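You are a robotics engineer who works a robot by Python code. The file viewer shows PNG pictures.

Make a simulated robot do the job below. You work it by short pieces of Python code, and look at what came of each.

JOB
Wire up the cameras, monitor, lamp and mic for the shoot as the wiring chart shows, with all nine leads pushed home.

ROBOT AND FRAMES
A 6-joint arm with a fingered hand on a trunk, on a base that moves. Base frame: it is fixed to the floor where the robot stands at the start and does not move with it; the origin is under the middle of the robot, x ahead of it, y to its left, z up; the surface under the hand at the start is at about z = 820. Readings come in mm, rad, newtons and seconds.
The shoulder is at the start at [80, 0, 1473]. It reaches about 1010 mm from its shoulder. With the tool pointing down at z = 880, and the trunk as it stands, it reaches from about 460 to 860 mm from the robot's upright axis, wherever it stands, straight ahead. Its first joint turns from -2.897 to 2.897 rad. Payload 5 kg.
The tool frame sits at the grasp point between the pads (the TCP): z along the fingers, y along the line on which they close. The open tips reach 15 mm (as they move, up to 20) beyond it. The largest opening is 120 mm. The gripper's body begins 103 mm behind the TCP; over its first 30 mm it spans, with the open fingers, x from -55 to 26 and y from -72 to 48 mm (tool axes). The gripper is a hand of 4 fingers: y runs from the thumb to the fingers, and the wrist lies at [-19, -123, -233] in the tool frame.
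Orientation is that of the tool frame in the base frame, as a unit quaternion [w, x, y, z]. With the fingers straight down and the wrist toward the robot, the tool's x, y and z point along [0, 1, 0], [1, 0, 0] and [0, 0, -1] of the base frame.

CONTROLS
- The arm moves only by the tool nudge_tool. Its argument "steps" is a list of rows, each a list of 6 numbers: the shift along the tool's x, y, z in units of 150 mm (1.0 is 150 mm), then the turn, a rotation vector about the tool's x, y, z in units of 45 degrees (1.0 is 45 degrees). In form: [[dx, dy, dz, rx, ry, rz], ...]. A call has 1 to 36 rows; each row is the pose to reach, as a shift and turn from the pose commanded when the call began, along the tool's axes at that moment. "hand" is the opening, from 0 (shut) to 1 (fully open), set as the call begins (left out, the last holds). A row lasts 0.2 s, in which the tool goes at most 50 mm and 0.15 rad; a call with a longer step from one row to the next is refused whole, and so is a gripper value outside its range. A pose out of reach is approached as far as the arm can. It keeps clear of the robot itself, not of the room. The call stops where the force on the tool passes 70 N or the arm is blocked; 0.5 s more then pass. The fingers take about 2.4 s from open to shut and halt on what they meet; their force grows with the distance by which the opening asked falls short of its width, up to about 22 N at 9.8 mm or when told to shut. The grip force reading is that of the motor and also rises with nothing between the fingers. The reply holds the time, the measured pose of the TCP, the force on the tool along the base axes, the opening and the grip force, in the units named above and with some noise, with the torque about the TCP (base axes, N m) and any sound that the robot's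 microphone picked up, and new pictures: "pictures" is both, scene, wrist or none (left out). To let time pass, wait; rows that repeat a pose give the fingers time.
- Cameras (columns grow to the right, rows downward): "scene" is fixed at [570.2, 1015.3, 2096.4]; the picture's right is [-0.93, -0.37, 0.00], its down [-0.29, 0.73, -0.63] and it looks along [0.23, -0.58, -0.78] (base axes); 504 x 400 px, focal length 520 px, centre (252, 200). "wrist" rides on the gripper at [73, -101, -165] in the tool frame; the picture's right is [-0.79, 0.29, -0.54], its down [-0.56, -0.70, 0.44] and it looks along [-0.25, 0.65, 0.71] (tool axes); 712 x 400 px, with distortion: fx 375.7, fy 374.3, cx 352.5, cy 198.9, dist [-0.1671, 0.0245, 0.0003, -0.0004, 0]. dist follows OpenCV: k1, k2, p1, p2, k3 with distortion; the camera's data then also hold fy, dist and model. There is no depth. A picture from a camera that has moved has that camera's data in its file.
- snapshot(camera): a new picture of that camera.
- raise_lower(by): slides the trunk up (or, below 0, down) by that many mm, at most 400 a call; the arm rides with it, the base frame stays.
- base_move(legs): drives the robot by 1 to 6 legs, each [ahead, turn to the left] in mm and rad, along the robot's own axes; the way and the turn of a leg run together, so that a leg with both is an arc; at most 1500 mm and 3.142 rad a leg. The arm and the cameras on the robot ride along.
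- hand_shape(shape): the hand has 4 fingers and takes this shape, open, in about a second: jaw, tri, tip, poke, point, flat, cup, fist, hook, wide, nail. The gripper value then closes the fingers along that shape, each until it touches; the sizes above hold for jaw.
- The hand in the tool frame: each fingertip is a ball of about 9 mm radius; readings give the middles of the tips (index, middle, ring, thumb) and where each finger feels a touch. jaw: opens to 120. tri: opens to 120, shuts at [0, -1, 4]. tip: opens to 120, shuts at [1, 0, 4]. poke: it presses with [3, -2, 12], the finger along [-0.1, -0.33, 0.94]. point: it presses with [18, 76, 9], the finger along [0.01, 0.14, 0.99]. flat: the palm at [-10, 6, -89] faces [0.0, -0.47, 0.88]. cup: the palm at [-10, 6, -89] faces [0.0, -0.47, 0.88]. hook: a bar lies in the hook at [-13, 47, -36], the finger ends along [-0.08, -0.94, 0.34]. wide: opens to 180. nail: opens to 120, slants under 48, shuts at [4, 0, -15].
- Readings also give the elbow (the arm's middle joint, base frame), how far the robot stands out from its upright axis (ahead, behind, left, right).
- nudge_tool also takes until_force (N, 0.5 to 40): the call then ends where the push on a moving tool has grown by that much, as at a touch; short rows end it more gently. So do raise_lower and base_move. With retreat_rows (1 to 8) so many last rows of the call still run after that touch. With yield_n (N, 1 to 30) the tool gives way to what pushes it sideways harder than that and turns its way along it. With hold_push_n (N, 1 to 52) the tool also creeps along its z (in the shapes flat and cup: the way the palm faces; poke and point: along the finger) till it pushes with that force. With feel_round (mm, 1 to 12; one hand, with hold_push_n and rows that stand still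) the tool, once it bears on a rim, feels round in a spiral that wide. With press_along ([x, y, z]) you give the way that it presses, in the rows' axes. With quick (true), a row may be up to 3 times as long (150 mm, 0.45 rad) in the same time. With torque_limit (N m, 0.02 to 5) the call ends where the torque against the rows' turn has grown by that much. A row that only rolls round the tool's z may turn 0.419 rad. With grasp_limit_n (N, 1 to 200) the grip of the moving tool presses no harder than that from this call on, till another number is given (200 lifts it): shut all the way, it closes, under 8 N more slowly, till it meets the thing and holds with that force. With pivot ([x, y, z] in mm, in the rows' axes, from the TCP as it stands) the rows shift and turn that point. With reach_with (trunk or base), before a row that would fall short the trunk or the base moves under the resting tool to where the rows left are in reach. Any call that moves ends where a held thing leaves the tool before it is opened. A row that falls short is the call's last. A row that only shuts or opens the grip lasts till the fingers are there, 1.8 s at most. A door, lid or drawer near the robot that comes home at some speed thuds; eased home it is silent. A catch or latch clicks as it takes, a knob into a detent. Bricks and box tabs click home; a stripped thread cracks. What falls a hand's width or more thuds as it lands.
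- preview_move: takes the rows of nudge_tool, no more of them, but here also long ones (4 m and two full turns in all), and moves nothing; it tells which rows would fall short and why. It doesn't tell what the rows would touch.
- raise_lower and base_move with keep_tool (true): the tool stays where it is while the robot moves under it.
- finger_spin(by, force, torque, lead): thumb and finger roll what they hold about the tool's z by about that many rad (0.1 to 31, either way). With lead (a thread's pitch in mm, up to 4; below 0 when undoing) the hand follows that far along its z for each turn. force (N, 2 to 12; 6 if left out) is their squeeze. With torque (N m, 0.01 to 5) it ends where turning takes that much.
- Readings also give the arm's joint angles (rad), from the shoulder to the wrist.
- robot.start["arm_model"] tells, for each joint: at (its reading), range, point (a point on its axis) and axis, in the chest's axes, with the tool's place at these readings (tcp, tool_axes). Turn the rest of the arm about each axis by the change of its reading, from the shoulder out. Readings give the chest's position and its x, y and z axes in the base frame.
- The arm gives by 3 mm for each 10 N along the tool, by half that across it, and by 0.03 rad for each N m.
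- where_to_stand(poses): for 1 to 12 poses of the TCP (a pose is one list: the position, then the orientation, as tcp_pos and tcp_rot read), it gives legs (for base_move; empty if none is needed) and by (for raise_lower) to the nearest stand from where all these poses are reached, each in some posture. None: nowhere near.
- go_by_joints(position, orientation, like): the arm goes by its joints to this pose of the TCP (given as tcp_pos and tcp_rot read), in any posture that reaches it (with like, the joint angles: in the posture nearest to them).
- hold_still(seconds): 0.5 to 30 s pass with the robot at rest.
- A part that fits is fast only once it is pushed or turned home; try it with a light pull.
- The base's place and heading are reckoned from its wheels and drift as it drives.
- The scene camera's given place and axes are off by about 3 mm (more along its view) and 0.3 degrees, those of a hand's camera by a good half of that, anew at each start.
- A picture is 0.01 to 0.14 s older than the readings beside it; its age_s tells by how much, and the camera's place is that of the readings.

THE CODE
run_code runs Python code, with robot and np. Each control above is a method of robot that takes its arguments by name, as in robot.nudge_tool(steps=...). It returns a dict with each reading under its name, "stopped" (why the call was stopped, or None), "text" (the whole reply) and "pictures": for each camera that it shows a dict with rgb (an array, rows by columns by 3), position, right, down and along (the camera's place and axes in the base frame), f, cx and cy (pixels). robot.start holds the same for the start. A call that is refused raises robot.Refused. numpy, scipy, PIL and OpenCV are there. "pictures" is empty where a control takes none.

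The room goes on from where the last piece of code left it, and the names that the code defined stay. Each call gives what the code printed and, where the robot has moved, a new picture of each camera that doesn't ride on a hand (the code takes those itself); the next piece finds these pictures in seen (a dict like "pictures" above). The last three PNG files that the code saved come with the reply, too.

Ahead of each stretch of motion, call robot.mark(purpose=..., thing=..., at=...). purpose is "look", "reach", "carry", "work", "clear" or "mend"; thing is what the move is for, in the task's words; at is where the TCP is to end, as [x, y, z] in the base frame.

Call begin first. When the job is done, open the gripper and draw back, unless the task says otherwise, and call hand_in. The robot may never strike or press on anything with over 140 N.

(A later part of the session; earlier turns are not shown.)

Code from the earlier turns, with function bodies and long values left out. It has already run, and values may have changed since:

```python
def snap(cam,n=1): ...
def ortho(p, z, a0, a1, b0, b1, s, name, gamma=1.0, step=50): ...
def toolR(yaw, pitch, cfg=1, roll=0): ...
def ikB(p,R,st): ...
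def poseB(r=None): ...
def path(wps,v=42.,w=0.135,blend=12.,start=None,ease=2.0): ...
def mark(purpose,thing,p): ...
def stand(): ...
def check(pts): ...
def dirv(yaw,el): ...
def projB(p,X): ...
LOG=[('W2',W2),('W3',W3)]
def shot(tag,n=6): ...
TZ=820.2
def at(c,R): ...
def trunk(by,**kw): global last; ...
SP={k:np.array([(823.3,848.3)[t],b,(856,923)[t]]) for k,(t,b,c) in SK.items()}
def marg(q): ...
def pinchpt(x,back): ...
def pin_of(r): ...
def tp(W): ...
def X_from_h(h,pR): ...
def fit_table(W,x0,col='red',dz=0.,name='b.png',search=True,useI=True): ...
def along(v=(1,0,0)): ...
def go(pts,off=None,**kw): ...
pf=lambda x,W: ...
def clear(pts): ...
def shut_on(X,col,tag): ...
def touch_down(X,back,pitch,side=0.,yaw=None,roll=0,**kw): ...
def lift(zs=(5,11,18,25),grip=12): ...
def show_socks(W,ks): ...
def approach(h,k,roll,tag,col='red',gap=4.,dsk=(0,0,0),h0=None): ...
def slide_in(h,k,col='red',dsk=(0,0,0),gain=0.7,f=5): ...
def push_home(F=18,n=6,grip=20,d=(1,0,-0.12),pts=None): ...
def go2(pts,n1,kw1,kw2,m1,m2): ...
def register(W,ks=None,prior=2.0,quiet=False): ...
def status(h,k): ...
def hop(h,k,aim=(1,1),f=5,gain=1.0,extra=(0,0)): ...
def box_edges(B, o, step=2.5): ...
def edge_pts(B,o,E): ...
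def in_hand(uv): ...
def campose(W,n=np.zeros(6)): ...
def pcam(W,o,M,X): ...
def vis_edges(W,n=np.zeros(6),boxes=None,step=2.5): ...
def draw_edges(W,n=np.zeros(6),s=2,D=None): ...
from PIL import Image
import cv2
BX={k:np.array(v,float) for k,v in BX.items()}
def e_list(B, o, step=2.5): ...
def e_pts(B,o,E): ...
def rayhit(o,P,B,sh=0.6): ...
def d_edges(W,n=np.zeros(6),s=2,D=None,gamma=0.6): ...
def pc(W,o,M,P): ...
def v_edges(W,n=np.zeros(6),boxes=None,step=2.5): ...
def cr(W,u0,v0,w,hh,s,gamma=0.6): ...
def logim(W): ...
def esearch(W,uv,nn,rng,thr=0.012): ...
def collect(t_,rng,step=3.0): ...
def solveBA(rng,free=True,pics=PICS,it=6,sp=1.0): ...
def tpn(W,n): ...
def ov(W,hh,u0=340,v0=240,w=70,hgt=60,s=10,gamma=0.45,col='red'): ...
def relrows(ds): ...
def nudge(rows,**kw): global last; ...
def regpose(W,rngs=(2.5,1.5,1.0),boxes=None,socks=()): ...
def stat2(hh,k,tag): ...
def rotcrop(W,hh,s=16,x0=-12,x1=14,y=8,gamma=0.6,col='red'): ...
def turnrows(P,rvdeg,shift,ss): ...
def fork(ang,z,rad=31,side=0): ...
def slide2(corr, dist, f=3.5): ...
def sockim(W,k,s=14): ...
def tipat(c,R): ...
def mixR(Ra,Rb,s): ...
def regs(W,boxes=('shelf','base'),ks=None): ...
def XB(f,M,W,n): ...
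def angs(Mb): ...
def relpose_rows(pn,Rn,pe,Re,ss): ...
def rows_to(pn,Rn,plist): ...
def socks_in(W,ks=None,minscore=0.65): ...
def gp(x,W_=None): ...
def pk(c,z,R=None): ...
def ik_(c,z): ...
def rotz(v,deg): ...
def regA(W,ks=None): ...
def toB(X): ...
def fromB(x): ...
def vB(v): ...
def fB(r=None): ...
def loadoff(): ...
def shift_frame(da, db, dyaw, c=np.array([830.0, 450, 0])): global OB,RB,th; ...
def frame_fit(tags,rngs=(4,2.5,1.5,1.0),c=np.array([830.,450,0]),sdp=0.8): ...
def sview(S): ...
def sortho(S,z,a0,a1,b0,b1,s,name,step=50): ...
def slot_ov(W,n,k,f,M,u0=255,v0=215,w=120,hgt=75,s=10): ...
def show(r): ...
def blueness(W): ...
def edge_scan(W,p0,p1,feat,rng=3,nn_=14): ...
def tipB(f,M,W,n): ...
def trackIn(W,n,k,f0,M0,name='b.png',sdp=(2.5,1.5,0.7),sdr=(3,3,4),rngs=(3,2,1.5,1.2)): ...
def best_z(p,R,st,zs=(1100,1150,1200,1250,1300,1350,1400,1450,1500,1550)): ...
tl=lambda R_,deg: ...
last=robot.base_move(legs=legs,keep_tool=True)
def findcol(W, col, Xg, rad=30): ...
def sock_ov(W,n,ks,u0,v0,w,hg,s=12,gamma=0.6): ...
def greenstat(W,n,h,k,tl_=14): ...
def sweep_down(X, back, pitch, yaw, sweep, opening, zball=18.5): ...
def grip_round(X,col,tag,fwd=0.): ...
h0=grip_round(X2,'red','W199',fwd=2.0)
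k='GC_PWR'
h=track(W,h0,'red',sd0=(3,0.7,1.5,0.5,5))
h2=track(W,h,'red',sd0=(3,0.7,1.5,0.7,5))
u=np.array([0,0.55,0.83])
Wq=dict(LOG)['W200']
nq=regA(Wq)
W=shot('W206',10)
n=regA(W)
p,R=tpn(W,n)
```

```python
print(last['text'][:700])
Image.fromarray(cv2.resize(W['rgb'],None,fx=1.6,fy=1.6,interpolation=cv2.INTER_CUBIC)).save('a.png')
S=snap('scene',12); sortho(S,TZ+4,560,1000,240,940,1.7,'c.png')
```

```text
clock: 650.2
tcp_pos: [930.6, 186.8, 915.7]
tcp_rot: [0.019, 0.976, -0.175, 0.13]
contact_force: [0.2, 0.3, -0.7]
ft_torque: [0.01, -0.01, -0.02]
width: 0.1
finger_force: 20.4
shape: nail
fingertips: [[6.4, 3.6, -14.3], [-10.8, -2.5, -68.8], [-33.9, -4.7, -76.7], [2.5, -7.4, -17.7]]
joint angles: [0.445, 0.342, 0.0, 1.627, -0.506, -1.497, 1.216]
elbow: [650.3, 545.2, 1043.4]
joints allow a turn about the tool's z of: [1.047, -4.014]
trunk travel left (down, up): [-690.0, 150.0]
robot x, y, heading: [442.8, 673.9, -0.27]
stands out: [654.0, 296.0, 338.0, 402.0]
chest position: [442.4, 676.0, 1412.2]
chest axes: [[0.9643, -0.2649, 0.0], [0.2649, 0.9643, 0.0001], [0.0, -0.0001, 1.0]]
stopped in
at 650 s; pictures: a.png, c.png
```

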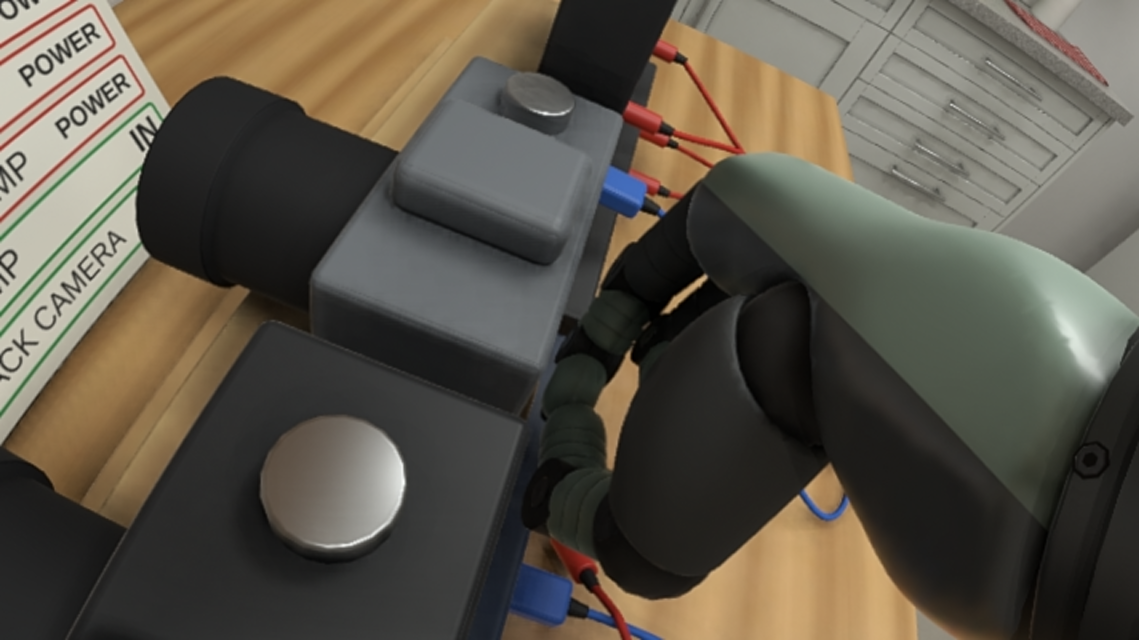

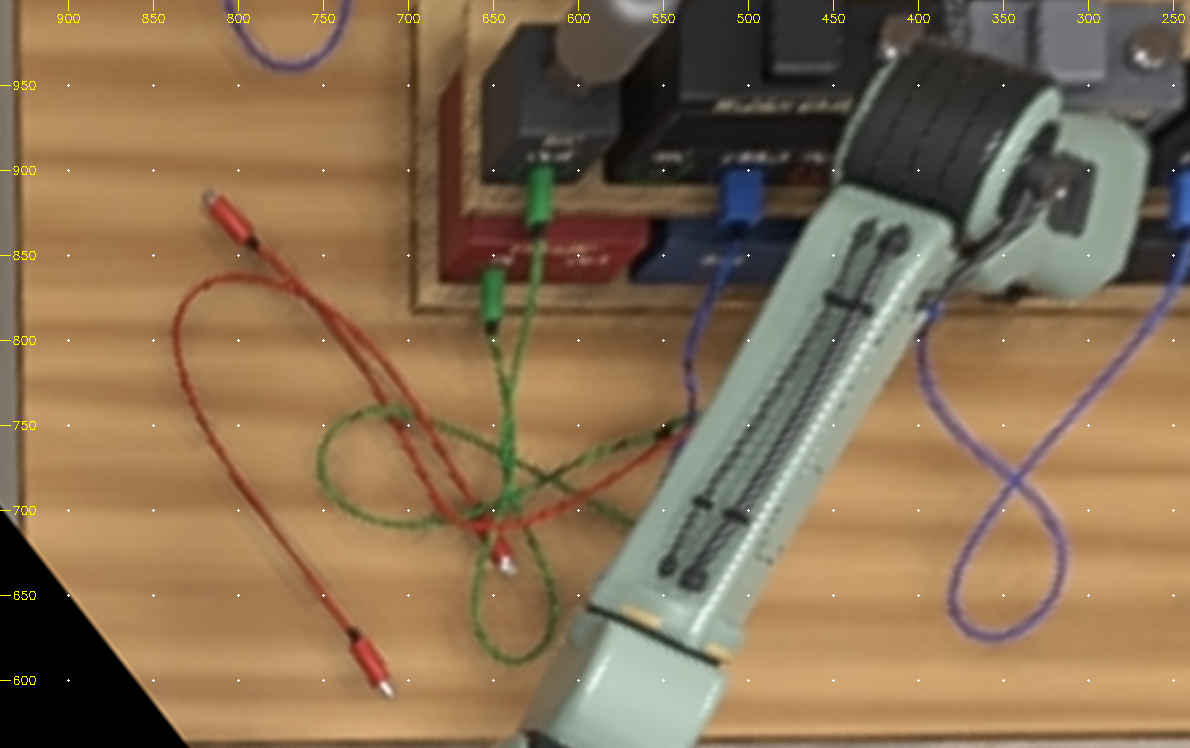

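```python
p,R=poseB(); Rl=toolR(15,26)
mark('mend','red lead whose plug dropped',np.array([865,800,830.]))
pts=path([(p+[-22,4,18],R),(np.array([770,560,985.]),mixR(R,Rl,0.7)),(np.array([765,640,990.]),Rl)]); check(pts); clear(pts)
go(pts,hand=22/120)
W=shot('W207',10); Image.fromarray(cv2.resize(W['rgb'],None,fx=2,fy=2,interpolation=cv2.INTER_CUBIC)).save('a.png')
ortho(W,TZ+4,600,900,380,820,3,'b.png')
S=snap('scene',12); sortho(S,TZ+4,560,1000,240,940,1.7,'c.png')
```

```text
n 8 qmin [ 0.14 -0.02  1.68 -0.5  -1.62  1.09] qmax [ 0.45  0.32  2.28 -0.41 -1.53  1.2 ] nan 0 maxstep 0.13
clearance cam, wrist, body [ 93. 125.  41.] at rows [0 0 0]
t 652.4 p [767.1 641.1 991.3] F [-0.9  1.   0.3] w 23.6 gf 0.1 stop
at 652 s; pictures: scene, a.png, b.png, c.png
```

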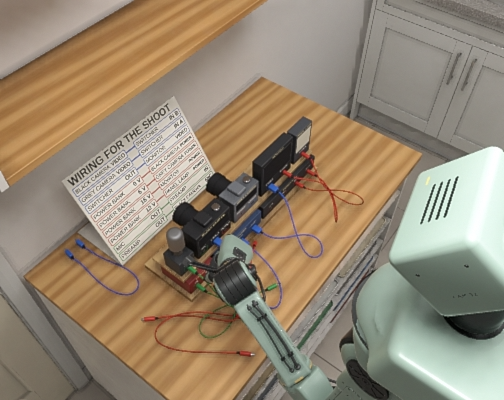

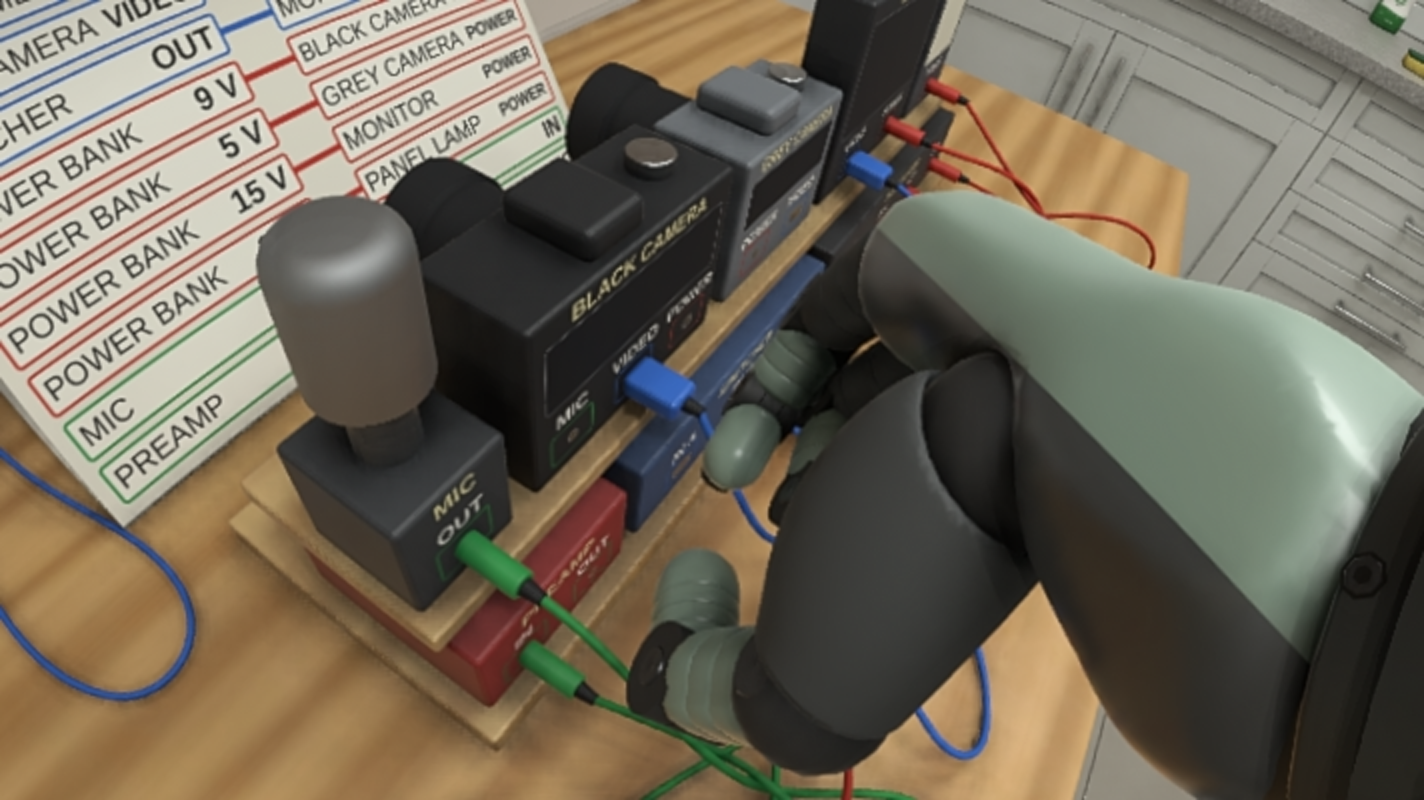

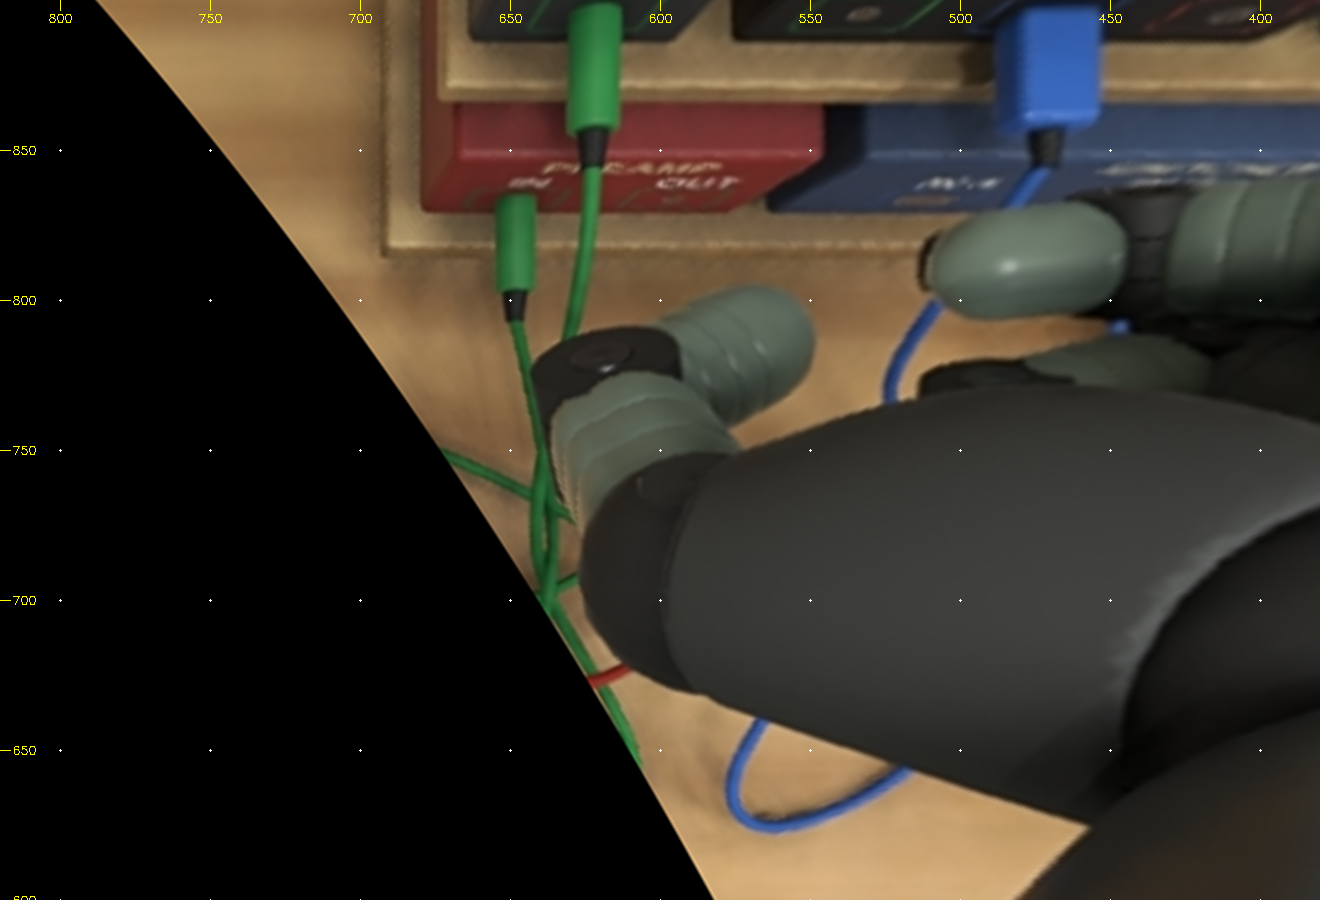

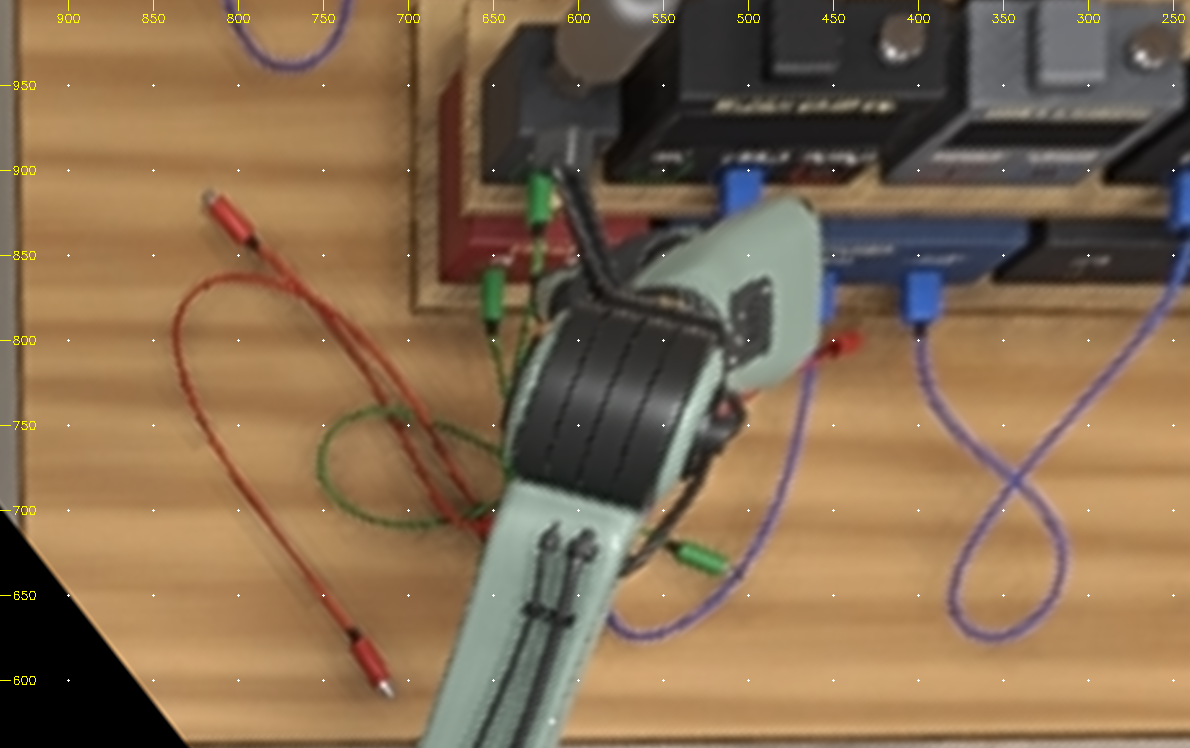

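```python
Xg=np.array([879.,813,TZ+5.7,44,0])
hv=at(pinchpt(Xg,20.5)+[-4,-4,42],toolR(Xg[3]-5,24))
p,R=poseB()
pts=path([(np.array([800,760,950.]),mixR(R,hv[1],0.7)),hv]); check(pts); clear(pts); clear([at(pinchpt(Xg,20.5),hv[1])])
go(pts)
W=shot('W208',10); Image.fromarray(cv2.resize(W['rgb'],None,fx=2,fy=2,interpolation=cv2.INTER_CUBIC)).save('a.png')
X=fit_table(W,[Xg[0],Xg[1],Xg[3]],'red',name='b.png')
S=snap('scene',16); sortho(S,TZ+4,560,900,380,860,2.6,'c.png')
```

```text
n 8 qmin [-0.12 -0.03  1.77 -0.44 -1.6   1.17] qmax [ 0.11  0.06  2.27 -0.38 -1.17  1.19] nan 0 maxstep 0.12
clearance cam, wrist, body [182. 154.  27.] at rows [7 7 7]
clearance cam, wrist, body [183. 150.  20.] at rows [0 0 0]
t 654.5 p [863.7 797.2 851.1] F [ 1.1 -0.9 -0.4] w 23.6 gf 0.1 stop 
table [878.3 809.2 825.7  43.3   0. ] res 0.09 n 72
at 654 s; pictures: scene, a.png, b.png, c.png
```

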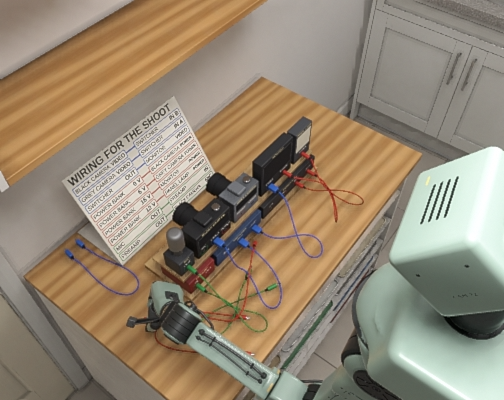

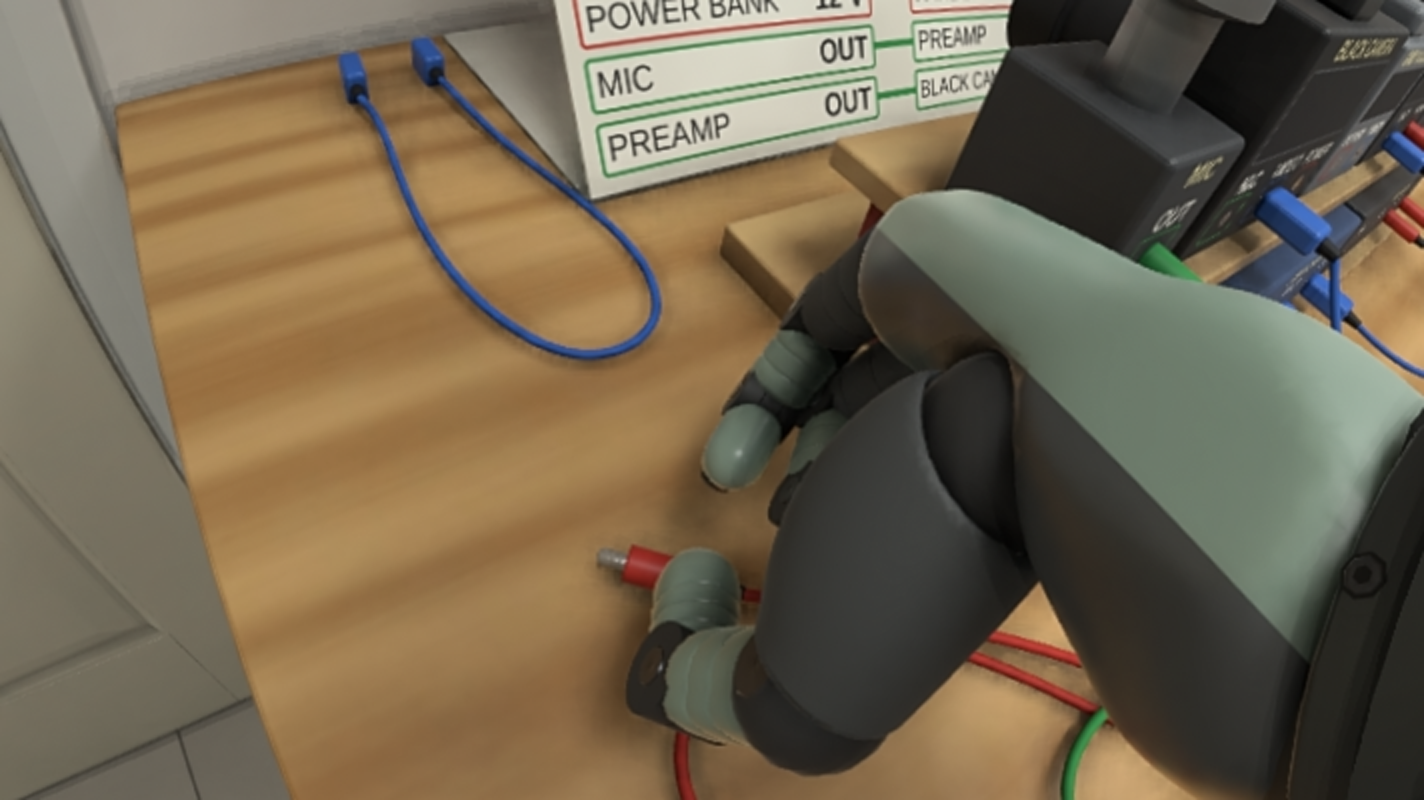

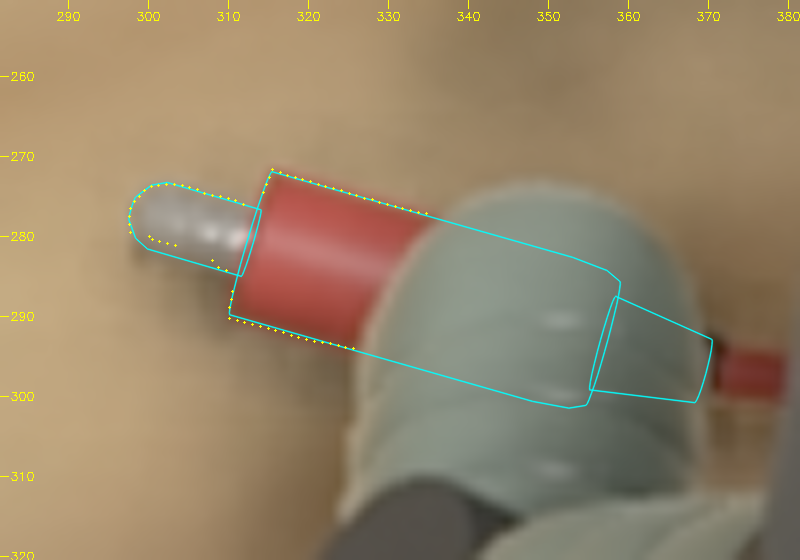

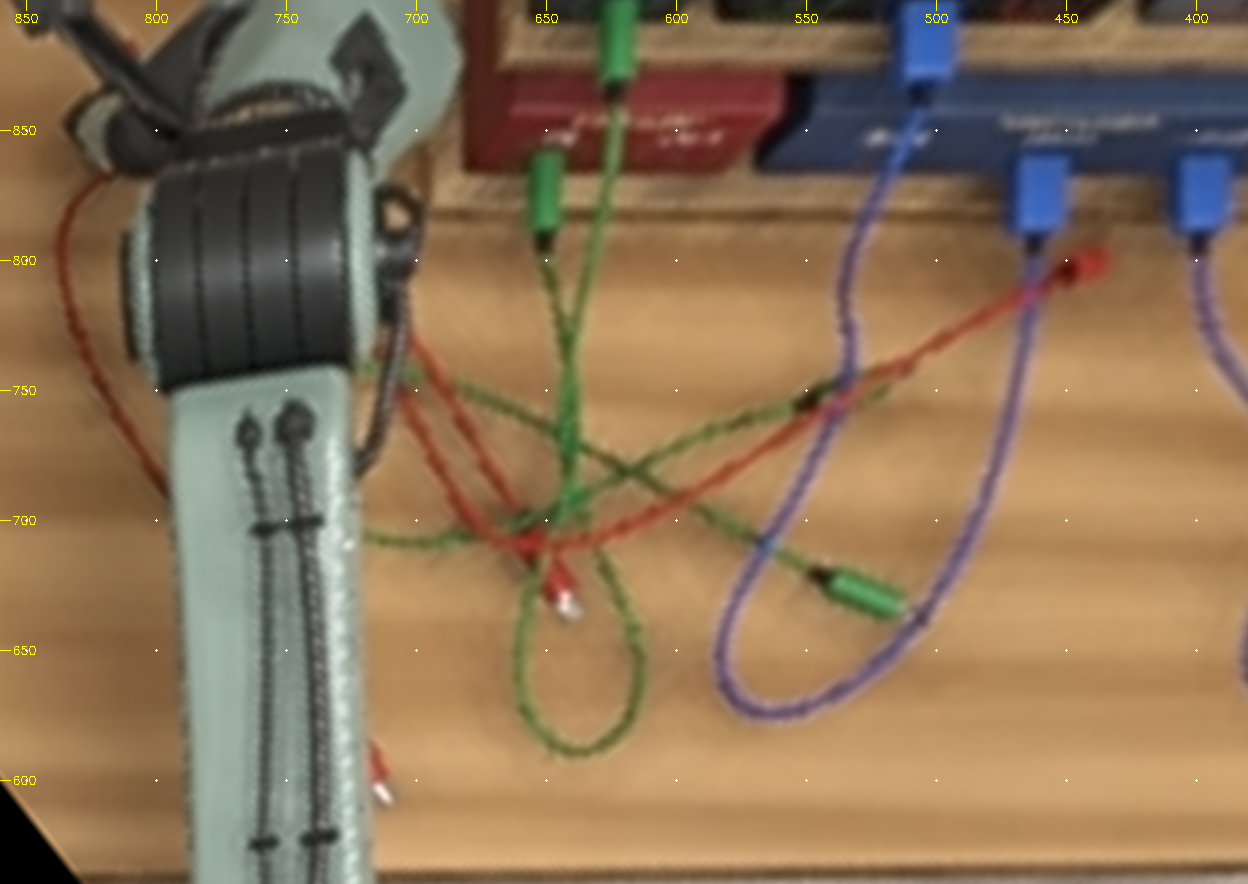

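```python
st=stand()
def feasmap(yaw,pitch,As=(600,660,720,780,840,900,960),Bs=(880,800,720,640,560,480,400,320,240),st=st):
    print('yaw',yaw,'pitch',pitch,'cols b',Bs)
    for a_ in As[::-1]:
        row=[]
        for b_ in Bs:
            P_=at([a_,b_,TZ+10],toolR(yaw,pitch)); ok=[]
            for z_ in (1250,1330,1410,1490,1555):
                s=[q for q in ikB(*P_,tuple(st[:3])+(z_,)) if q[4]<0 and q[1]>-0.25 and marg(q)>0.06]
                ok.append(str(z_//10%100//1)[0] if False else ('#' if s else '.'))
            row.append(''.join(ok))
        print(a_,' '.join(row))
for yaw in (-150,-120,-90,-65,180,135):
    feasmap(yaw,24)
```

```text
yaw -150 pitch 24 cols b (880, 800, 720, 640, 560, 480, 400, 320, 240)
960 ..... ..... ..... ..... ..... ..... ..... ..... .....
900 ..... ..... ..... ..... ..... ..... ..... ..... .....
840 ..... ..... ..... ..... ..... ..... ..... ..... .....
780 ..... ..#.. ..... ..... ..... ..... ..... ..... .....
720 ...#. ...#. ..... ..... ..... ..... ..... ..... .....
660 ...## ....# ..... ..... ...#. ..... ..... ..... .....
600 ....# ....# ....# ....# ..... ..... ..... ..... .....
yaw -120 pitch 24 cols b (880, 800, 720, 640, 560, 480, 400, 320, 240)
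960 ..... ..... ..... ..... ..... ..... ..... ..... .....
900 ..... ..... ..... ..... ..... ..... ..... ..... .....
840 ..... ..... ..... ..... ..... ..... ..... ..... .....
780 ..... ..... ..... ..... ..... ..... ..... ..... .....
720 ..... ..... ...#. ..... ..... ..... ..... ..... .....
660 ..... ..... ....# ..... ..... ...#. ..... ..... .....
600 ....# ....# ..... ....# ....# ..... ..... ..... .#...
yaw -90 pitch 24 cols b (880, 800, 720, 640, 560, 480, 400, 320, 240)
960 ..... ..... ..... ..... ..... ..... ..... ..... .....
900 ..... ..... ..... ..... ..... ..... ..... ..... .....
840 ..... ..... ..... ..... ..... ..... ..... ..... .....
780 ..... ..... ..... ..... ..... ..... ..... ..... .....
720 ..... ..... ..... ..... ..... ..... ..#.. .#... #....
660 ..... ....# ....# ..... ..... ...#. ...#. ..#.. .#...
600 ....# ..... ..... ..... ..... ...#. ...## ..##. .##..
yaw -65 pitch 24 cols b (880, 800, 720, 640, 560, 480, 400, 320, 240)
960 ..... ..... ..... ..... ..... ..... ..... ..... .....
900 ..... ..... ..... .#... .#... .#... #.... ..... .....
840 ..... ..... ..... ..#.. ..#.. .##.. .#... ##... .....
780 ..... ..... ..... ...#. ..##. ..##. .##.. ###.. ##...
720 ..... ..... ..... ...#. ...## ..### .###. ####. ###..
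660 ....# ..... ..... ...## ...## ..### .#### ##### ####.
600 ....# ..... ..... ....# ...## ..### .#### ##### ####.
yaw 180 pitch 24 cols b (880, 800, 720, 640, 560, 480, 400, 320, 240)
960 ..... ..... ..... ..... ..... ..... ..... ..... .....
900 #.... ..... ..... ..... ..... ..... ..... ..... .....
840 .#... ..... ..... ..... ..... ..... ..... ..... .....
780 ..#.. ..#.. ..#.. ..... ..... ..... ..... ..... .....
720 ..##. ...#. ...#. ..... ..... ..... ..... ..... .....
660 ...## ...## ....# ..... ...#. ..... ..... ..... .....
600 ...## ....# ....# ....# ..... ...#. ..... ..... .....
yaw 135 pitch 24 cols b (880, 800, 720, 640, 560, 480, 400, 320, 240)
960 ##... ##... #.... ..... ..... ..... ..... ..... .....
900 ###.. ###.. ###.. ##... #.... ..... ..... ..... .....
840 ####. ####. ####. .##.. .#... #.... ..... ..... .....
780 ##### ##### .#### .###. .##.. .#... #.... ..... .....
720 ##### .#### .#### ..### ..##. ..#.. .#... ..... .....
660 ##### .#### ..### ..### ...## ..##. ..#.. ..... .....
600 .#### ..### ..### ...## ...## ...#. ..... ..... .....
at 654 s; pictures: none, as the robot has not moved
```

```python
for z_ in (1412,1555):
  for P_ in ([900,900,1400],[800,880,1400],[720,780,1400],[700,640,1400],[700,500,1400],[700,350,1400],[700,250,1400],[700,150,1150],[720,60,950]):
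    row=[]
    for yaw in (45,0,-30):
        for pitch in (50,75,100):
            s=[q for q in ikB(np.array(P_,float),toolR(yaw,pitch),tuple(st[:3])+(z_,)) if q[4]<0]
            row.append('%5.2f%s'%(marg(s[0]),'*' if s[0][1]<-0.27 else ' ') if s else '  --  ')
        row.append('|')
    print(z_,P_,' '.join(row))
```

```text
1412 [900, 900, 1400] -0.10   0.18   0.21  | -0.03   0.34   0.51  | -0.18   0.11   0.35  |
1412 [800, 880, 1400] -0.40  -0.12  -0.09  | -0.10   0.19   0.22  | -0.20   0.10   0.34  |
1412 [720, 780, 1400] -0.71  -0.32  -0.29  | -0.16  -0.18  -0.14  | -0.10   0.19   0.24  |
1412 [700, 640, 1400] -0.36  -0.12  -0.09  | -0.45  -0.36  -0.31  | -0.09  -0.04  -0.02  |
1412 [700, 500, 1400] -0.13   0.25   0.26  | -0.51  -0.20  -0.17  | -0.20  -0.08  -0.05  |
1412 [700, 350, 1400]  0.02   0.33   0.65  | -0.17   0.14   0.17  | -0.15   0.10   0.13  |
1412 [700, 250, 1400]  0.12   0.36   0.62  |  0.05   0.43   0.45  |  0.01   0.31   0.34  |
1412 [700, 150, 1150]  0.47   0.15    --   |  0.70   0.92   1.09  |  0.67   0.75   0.47  |
1412 [720, 60, 950]   --     --     --   |  0.54   0.12    --   |  0.74   0.53    --   |
1555 [900, 900, 1400]  0.21   0.24   0.38  |  0.08   0.46   0.36  | -0.16   0.10   0.22  |
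1555 [800, 880, 1400] -0.03  -0.05   0.12  | -0.03   0.24   0.39  | -0.22   0.04   0.23  |
1555 [720, 780, 1400] -0.27  -0.24  -0.04* | -0.08  -0.11   0.07  | -0.17   0.10   0.31  |
1555 [700, 640, 1400] -0.13  -0.05   0.11  | -0.25  -0.27  -0.05* | -0.09   0.02   0.18  |
1555 [700, 500, 1400]  0.04   0.30   0.43  | -0.12  -0.13   0.05  | -0.02  -0.02   0.15  |
1555 [700, 350, 1400]  0.15   0.41   0.65  |  0.17   0.20   0.34  |  0.13   0.16   0.31  |
1555 [700, 250, 1400]  0.23   0.42   0.60  |  0.32   0.47   0.60  |  0.27   0.36   0.50  |
1555 [700, 150, 1150]  0.20    --     --   |  1.03   0.98   0.60  |  0.96   1.05   0.34  |
1555 [720, 60, 950]   --     --     --   |   --     --     --   |   --     --     --   |
at 654 s; pictures: none, as the robot has not moved
```

```python
from scipy.ndimage import map_coordinates
L_=dict(LOG)
def strip(W,hh,col='red',s=16,x0=-14,x1=14,y1=9):
    X=X_from_h(hh,tp(W)); o,Mc=campose(W); d=dirv(X[3],X[4]); v=X[:3]-o; v/=np.linalg.norm(v); e2=np.cross(v,d); e2/=np.linalg.norm(e2); e1=np.cross(e2,v)
    xs=np.arange(x0,x1,1/s); ys=np.arange(-y1,y1,1/s); G=X[:3]-xs[None,:,None]*e1*np.sign(e1@d)+ys[:,None,None]*e2
    uv=projB(W,G.reshape(-1,3)).reshape(len(ys),len(xs),2)
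    im=np.stack([map_coordinates(W['f32'][...,c],[uv[...,1],uv[...,0]],order=3) for c in range(3)],-1)
    return im,np.degrees(np.arcsin(-v@d))
ims=[]
for tg,hh in (('W199',h0),('W200',h),('W201',h2)):
    im,thv=strip(L_[tg],hh); print(tg,'view tilt',round(thv,1))
    a=np.clip(im/np.percentile(im,99.5),0,1)**0.7*255; red=np.clip((im[...,0]-im[...,1])/(im[...,0]+im[...,1]+1)*500+30,0,255)
    ims.append(np.vstack([a,np.repeat(red[...,None],3,-1)]))
Image.fromarray(np.hstack(ims).astype(np.uint8)).save('a.png')
```

```text
W199 view tilt -4.2
W200 view tilt 5.4
W201 view tilt 6.3
at 654 s; pictures: a.png
```

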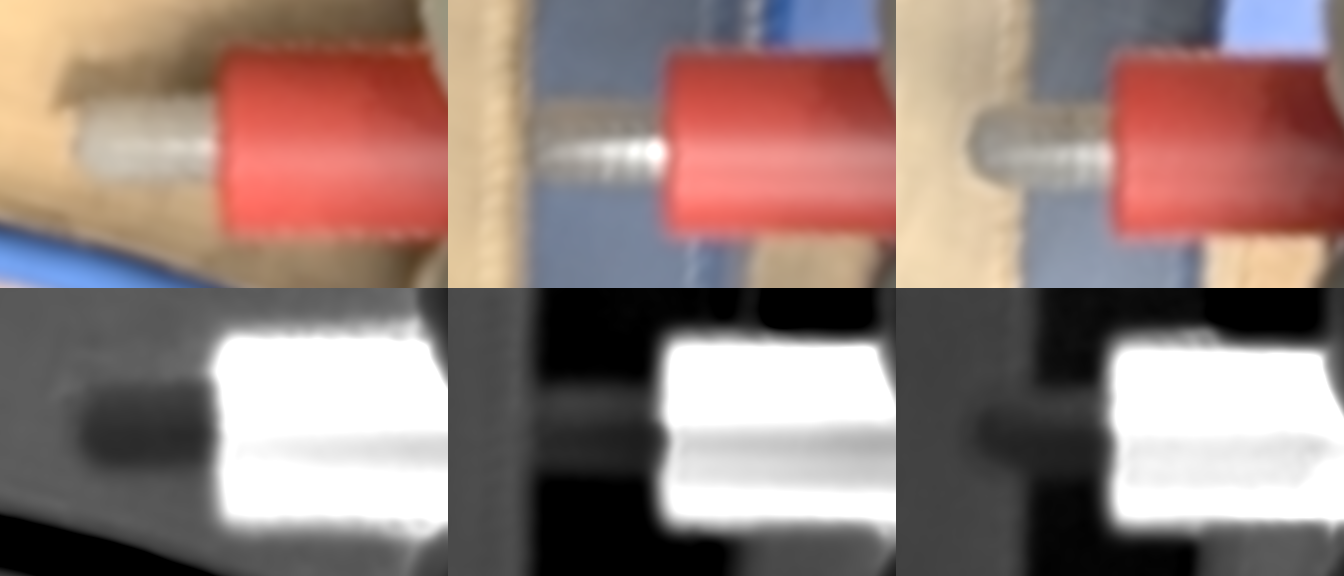

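```python
mark('mend','red lead: other plug, to draw the lead out',at(pinchpt(X,20.5),toolR(X[3]-5,24))[0])
touch_down(X,20.5,24,0,X[3]-5,hand=21/120)
h0=grip_round(X,'red','W209')
```

```text
t 657.1 p [866.2 794.1 814.9] F [ 0.6 -0.   1.7] w 21.2 gf 0.1 stop stopped in row 10: the force on th
   | touch: [[-0.5, 13.1, -6.7], -, -, [-2.6, -14.6, -6.8]]
pinch [863.2 791.7 830.5] aim [863.3 795.1 825.7] tips z [8.7, 11.9]
t 658.8 p [867.  794.8 813.7] F [-0.1  0.4  2.5] w 6.3 gf 4.3 stop 
   | mean F [0.  0.  2.3]
   | touch: [[4.1, 3.8, -13.1], -, -, [1.6, -9.9, -11.5]]
t 659.7 p [866.7 794.7 813.9] F [-0.5 -1.1  2.5] w 4.3 gf 15.2 stop 
   | mean F [-0.3  0.4  3.3]
   | touch: [[4.6, 4.6, -12.5], -, -, [4.1, -7.9, -10.7]]
table [877.9 808.6 826.2  43.5   0. ] res 0.08 n 118
h [20.9 -3.9 -4.1 -4.9 24.3] back 19.3 axis-pin [-1.8 -0.1  3.9]
at 660 s; pictures: scene, b.png, a.png
```

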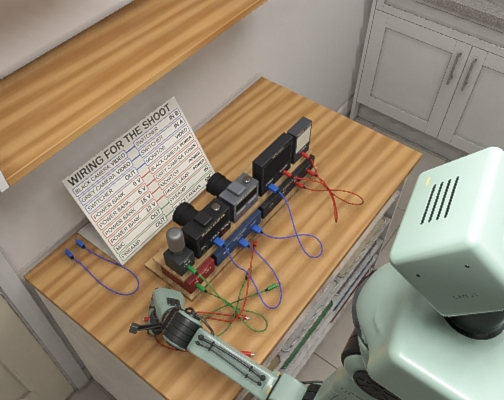

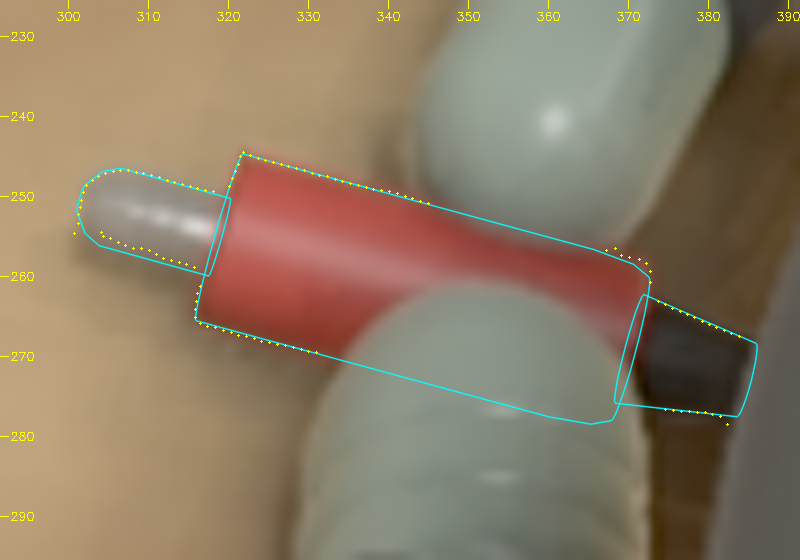

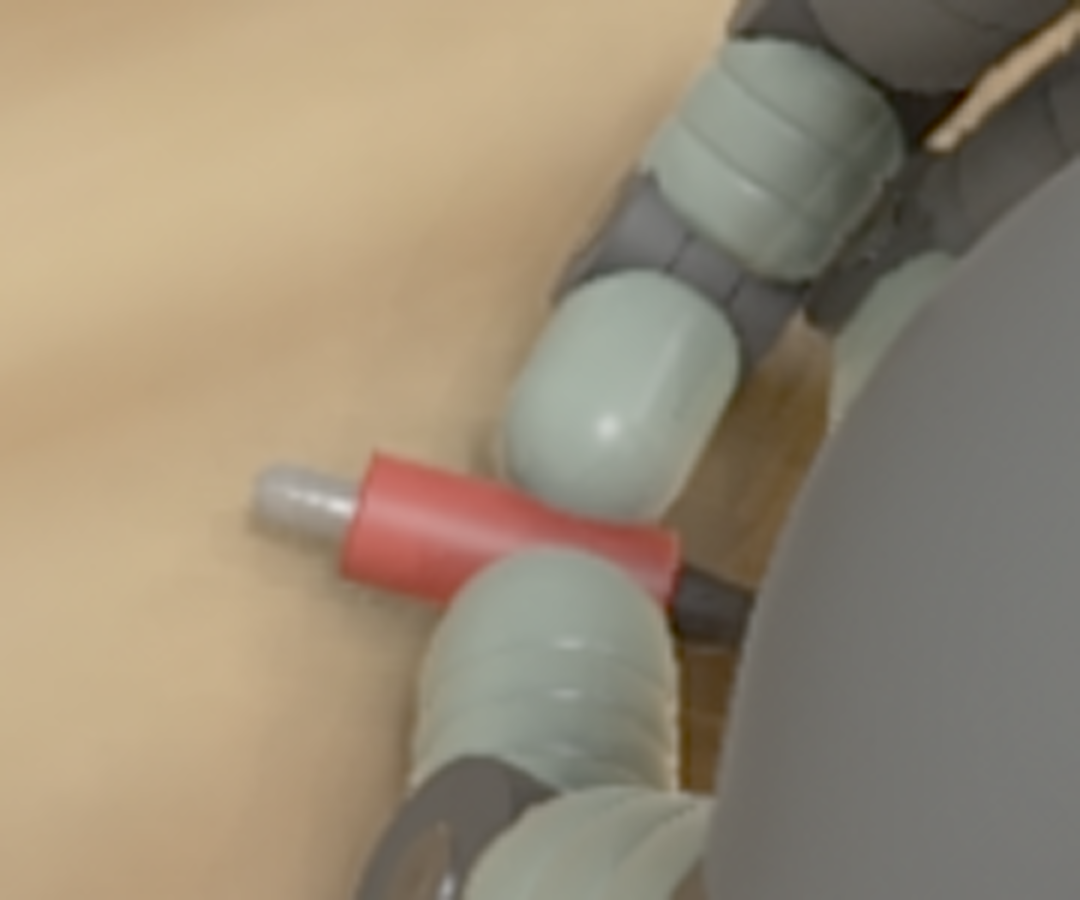

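```python
p,R=poseB(); R2=toolR(55,28)
tgt=np.array([985,985,850.]); mark('mend','red lead, drawn out from under the other cords',tgt)
pts=lift((4,9,14))+path([(p+[30,32,24],R),(tgt,R2)],start=lift((4,9,14))[-1],v=24); check(pts); clear(pts)
go(pts)
W=shot('W210',8); Image.fromarray(W['rgb']).save('a.png')
S=snap('scene',16); sortho(S,TZ+4,560,1000,380,940,2.2,'c.png')
```

```text
n 14 qmin [-0.33  0.06  1.24 -0.43 -1.13  1.22] qmax [-0.12  0.42  1.7  -0.35 -0.94  1.29] nan 0 maxstep 0.06
clearance cam, wrist, body [179. 148.  15.] at rows [0 0 0]
t 663.0 p [987.4 985.1 846. ] F [-0.4 -0.1 -0.2] w 4.1 gf 7.2 stop 
   | touch: [[3.8, 4.5, -12.1], -, -, [4.2, -8.2, -12.2]]
at 663 s; pictures: scene, a.png, c.png
```

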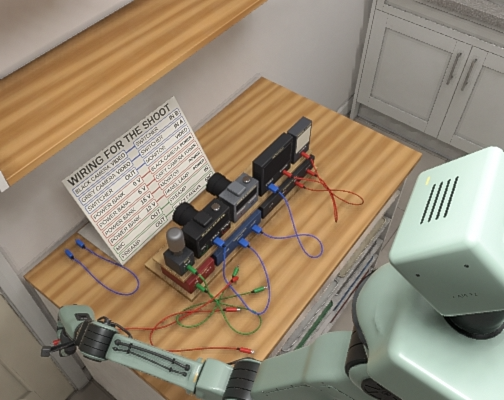

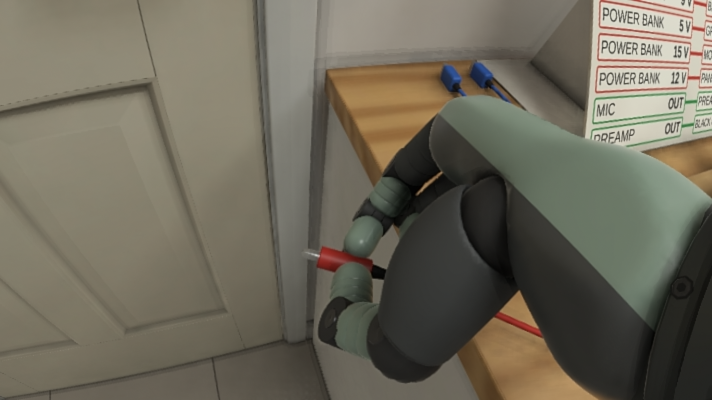

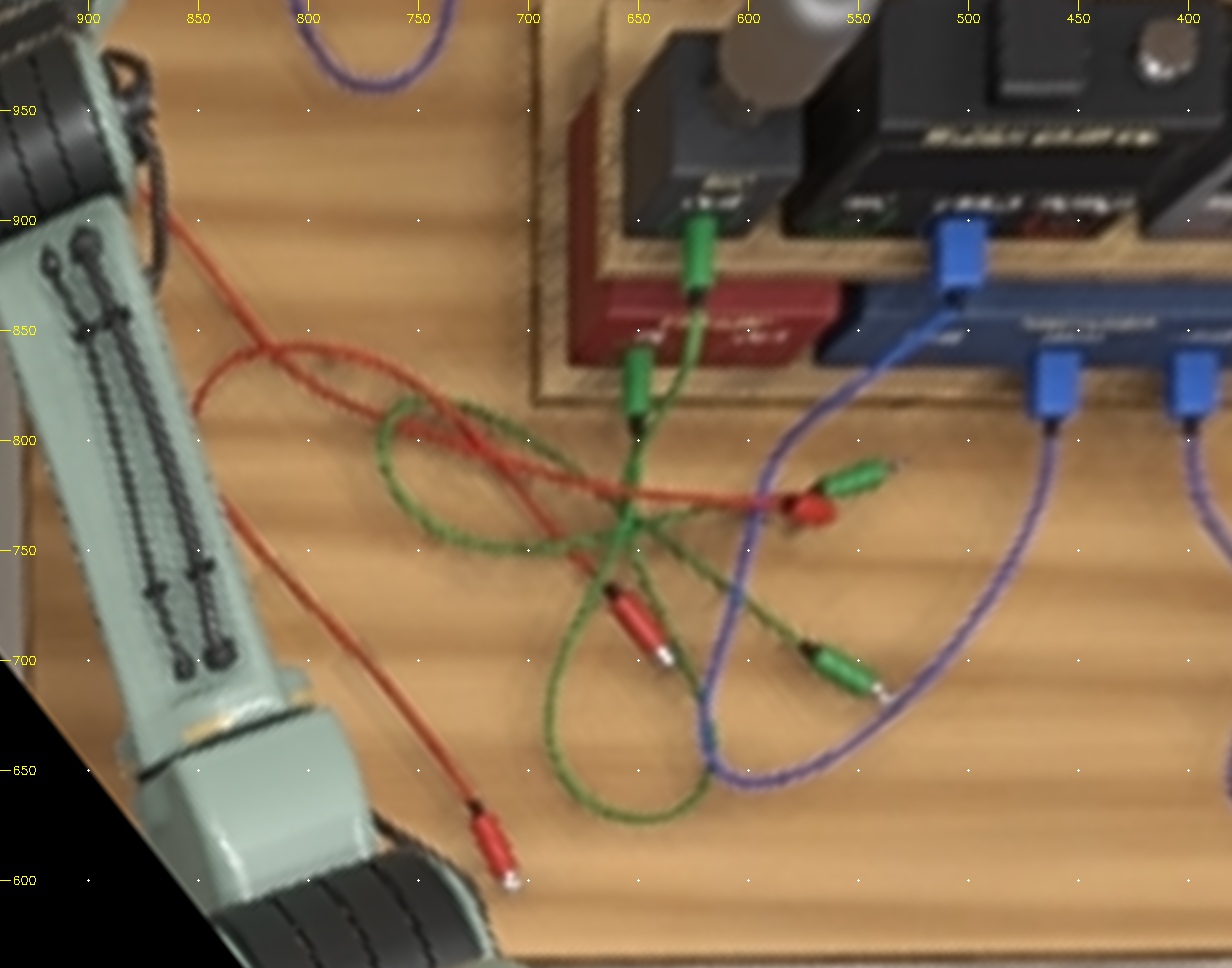

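```python
p,R=poseB(); R2=toolR(66,38)
tgt=np.array([1005,1120,915.]); mark('mend','red lead, drawn out from under the other cords',tgt)
pts=path([(tgt,R2)],v=24); check(pts)
go(pts,until_force=3)
S=snap('scene',16); sortho(S,TZ+4,560,1000,380,940,2.2,'c.png')
```

```text
n 8 qmin [-0.44  0.43  1.15 -0.35 -0.93  1.17] qmax [-0.34  0.54  1.22 -0.2  -0.82  1.24] nan 0 maxstep 0.02
t 669.4 p [1002.6 1120.3  916.5] F [-0.1  0.3  0.1] w 3.8 gf 6.8 stop 
   | touch: [[4.5, 2.8, -12.1], -, -, [3.6, -7.3, -11.1]]
at 670 s; pictures: scene, c.png
```

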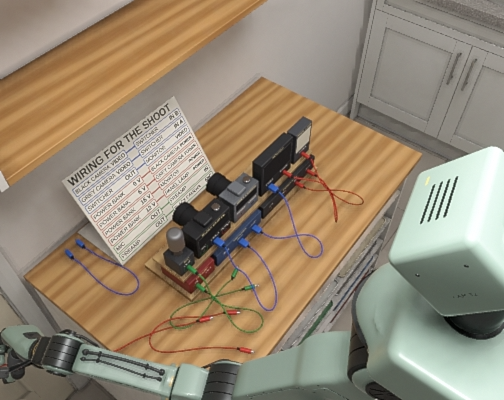

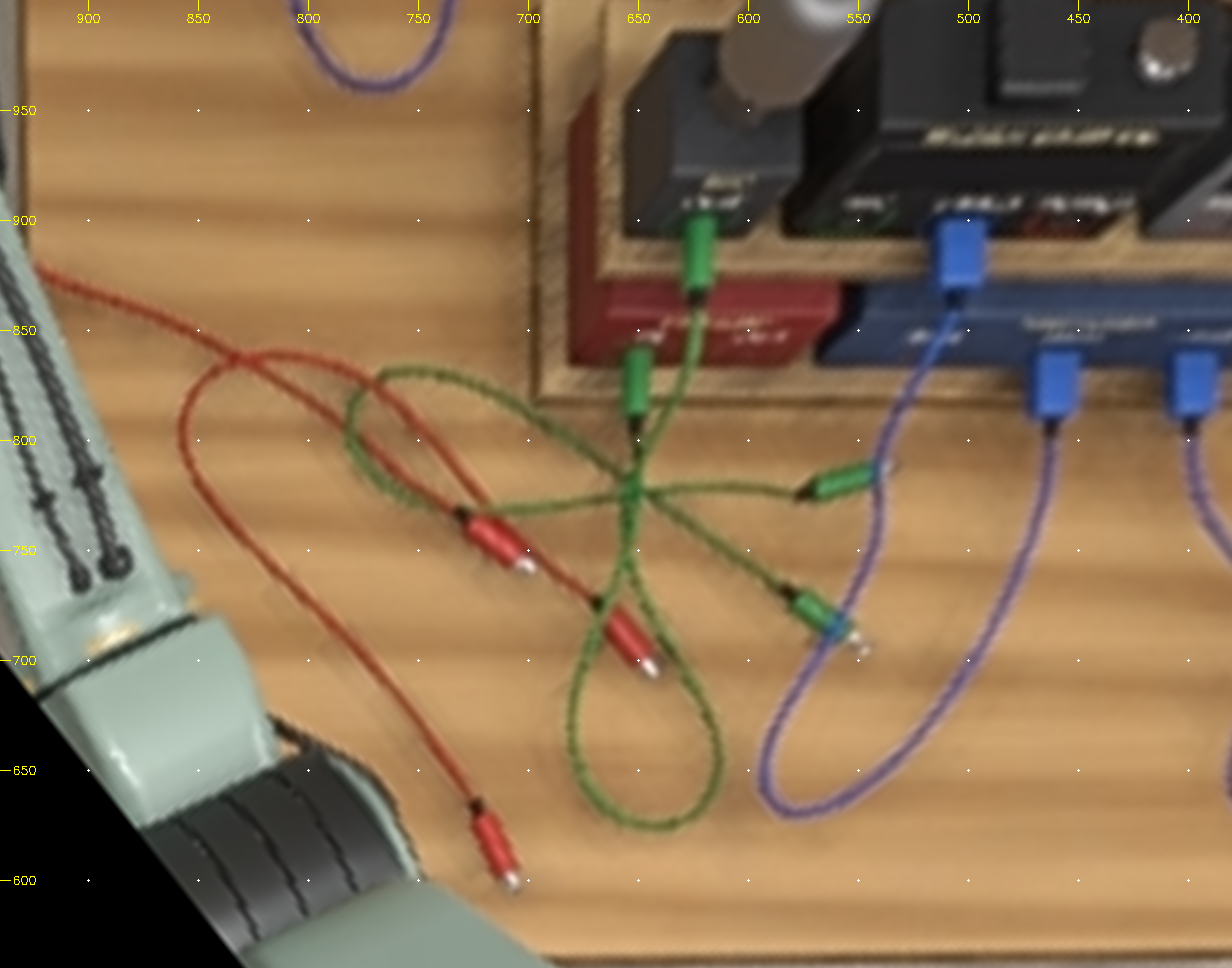

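```python
R3=toolR(62,52); tgt=np.array([1005,1200,1040.]); mark('mend','red lead, drawn out from under the other cords',tgt+[0,0,140])
pts=path([(np.array([1008,1180,965.]),toolR(64,43)),(tgt,R3)],v=20); check(pts)
go(pts)
trunk(140)
S=snap('scene',16); sortho(S,TZ+4,560,1000,380,940,2.2,'c.png')
W=shot('W211',8); Image.fromarray(W['rgb']).save('a.png')
```

```text
n 9 qmin [-0.55  0.54  1.15 -0.28 -0.87  1.18] qmax [-0.45  0.6   1.3  -0.21 -0.83  1.43] nan 0 maxstep 0.04
t 671.6 p [1005.  1199.9 1042.4] F [-0.1  0.1 -0.2] w 3.8 gf 7.2 stop 
   | touch: [[4.2, 3.0, -10.9], -, -, [4.1, -8.3, -10.3]]
t 673.9 p [1006.1 1200.4 1181.9] F [-0.8  0.1 -0.3] w 3.8 gf 6.5 stop 
   | touch: [[3.4, 3.0, -10.9], -, -, [3.7, -7.6, -11.6]]
at 674 s; pictures: scene, c.png, a.png
```

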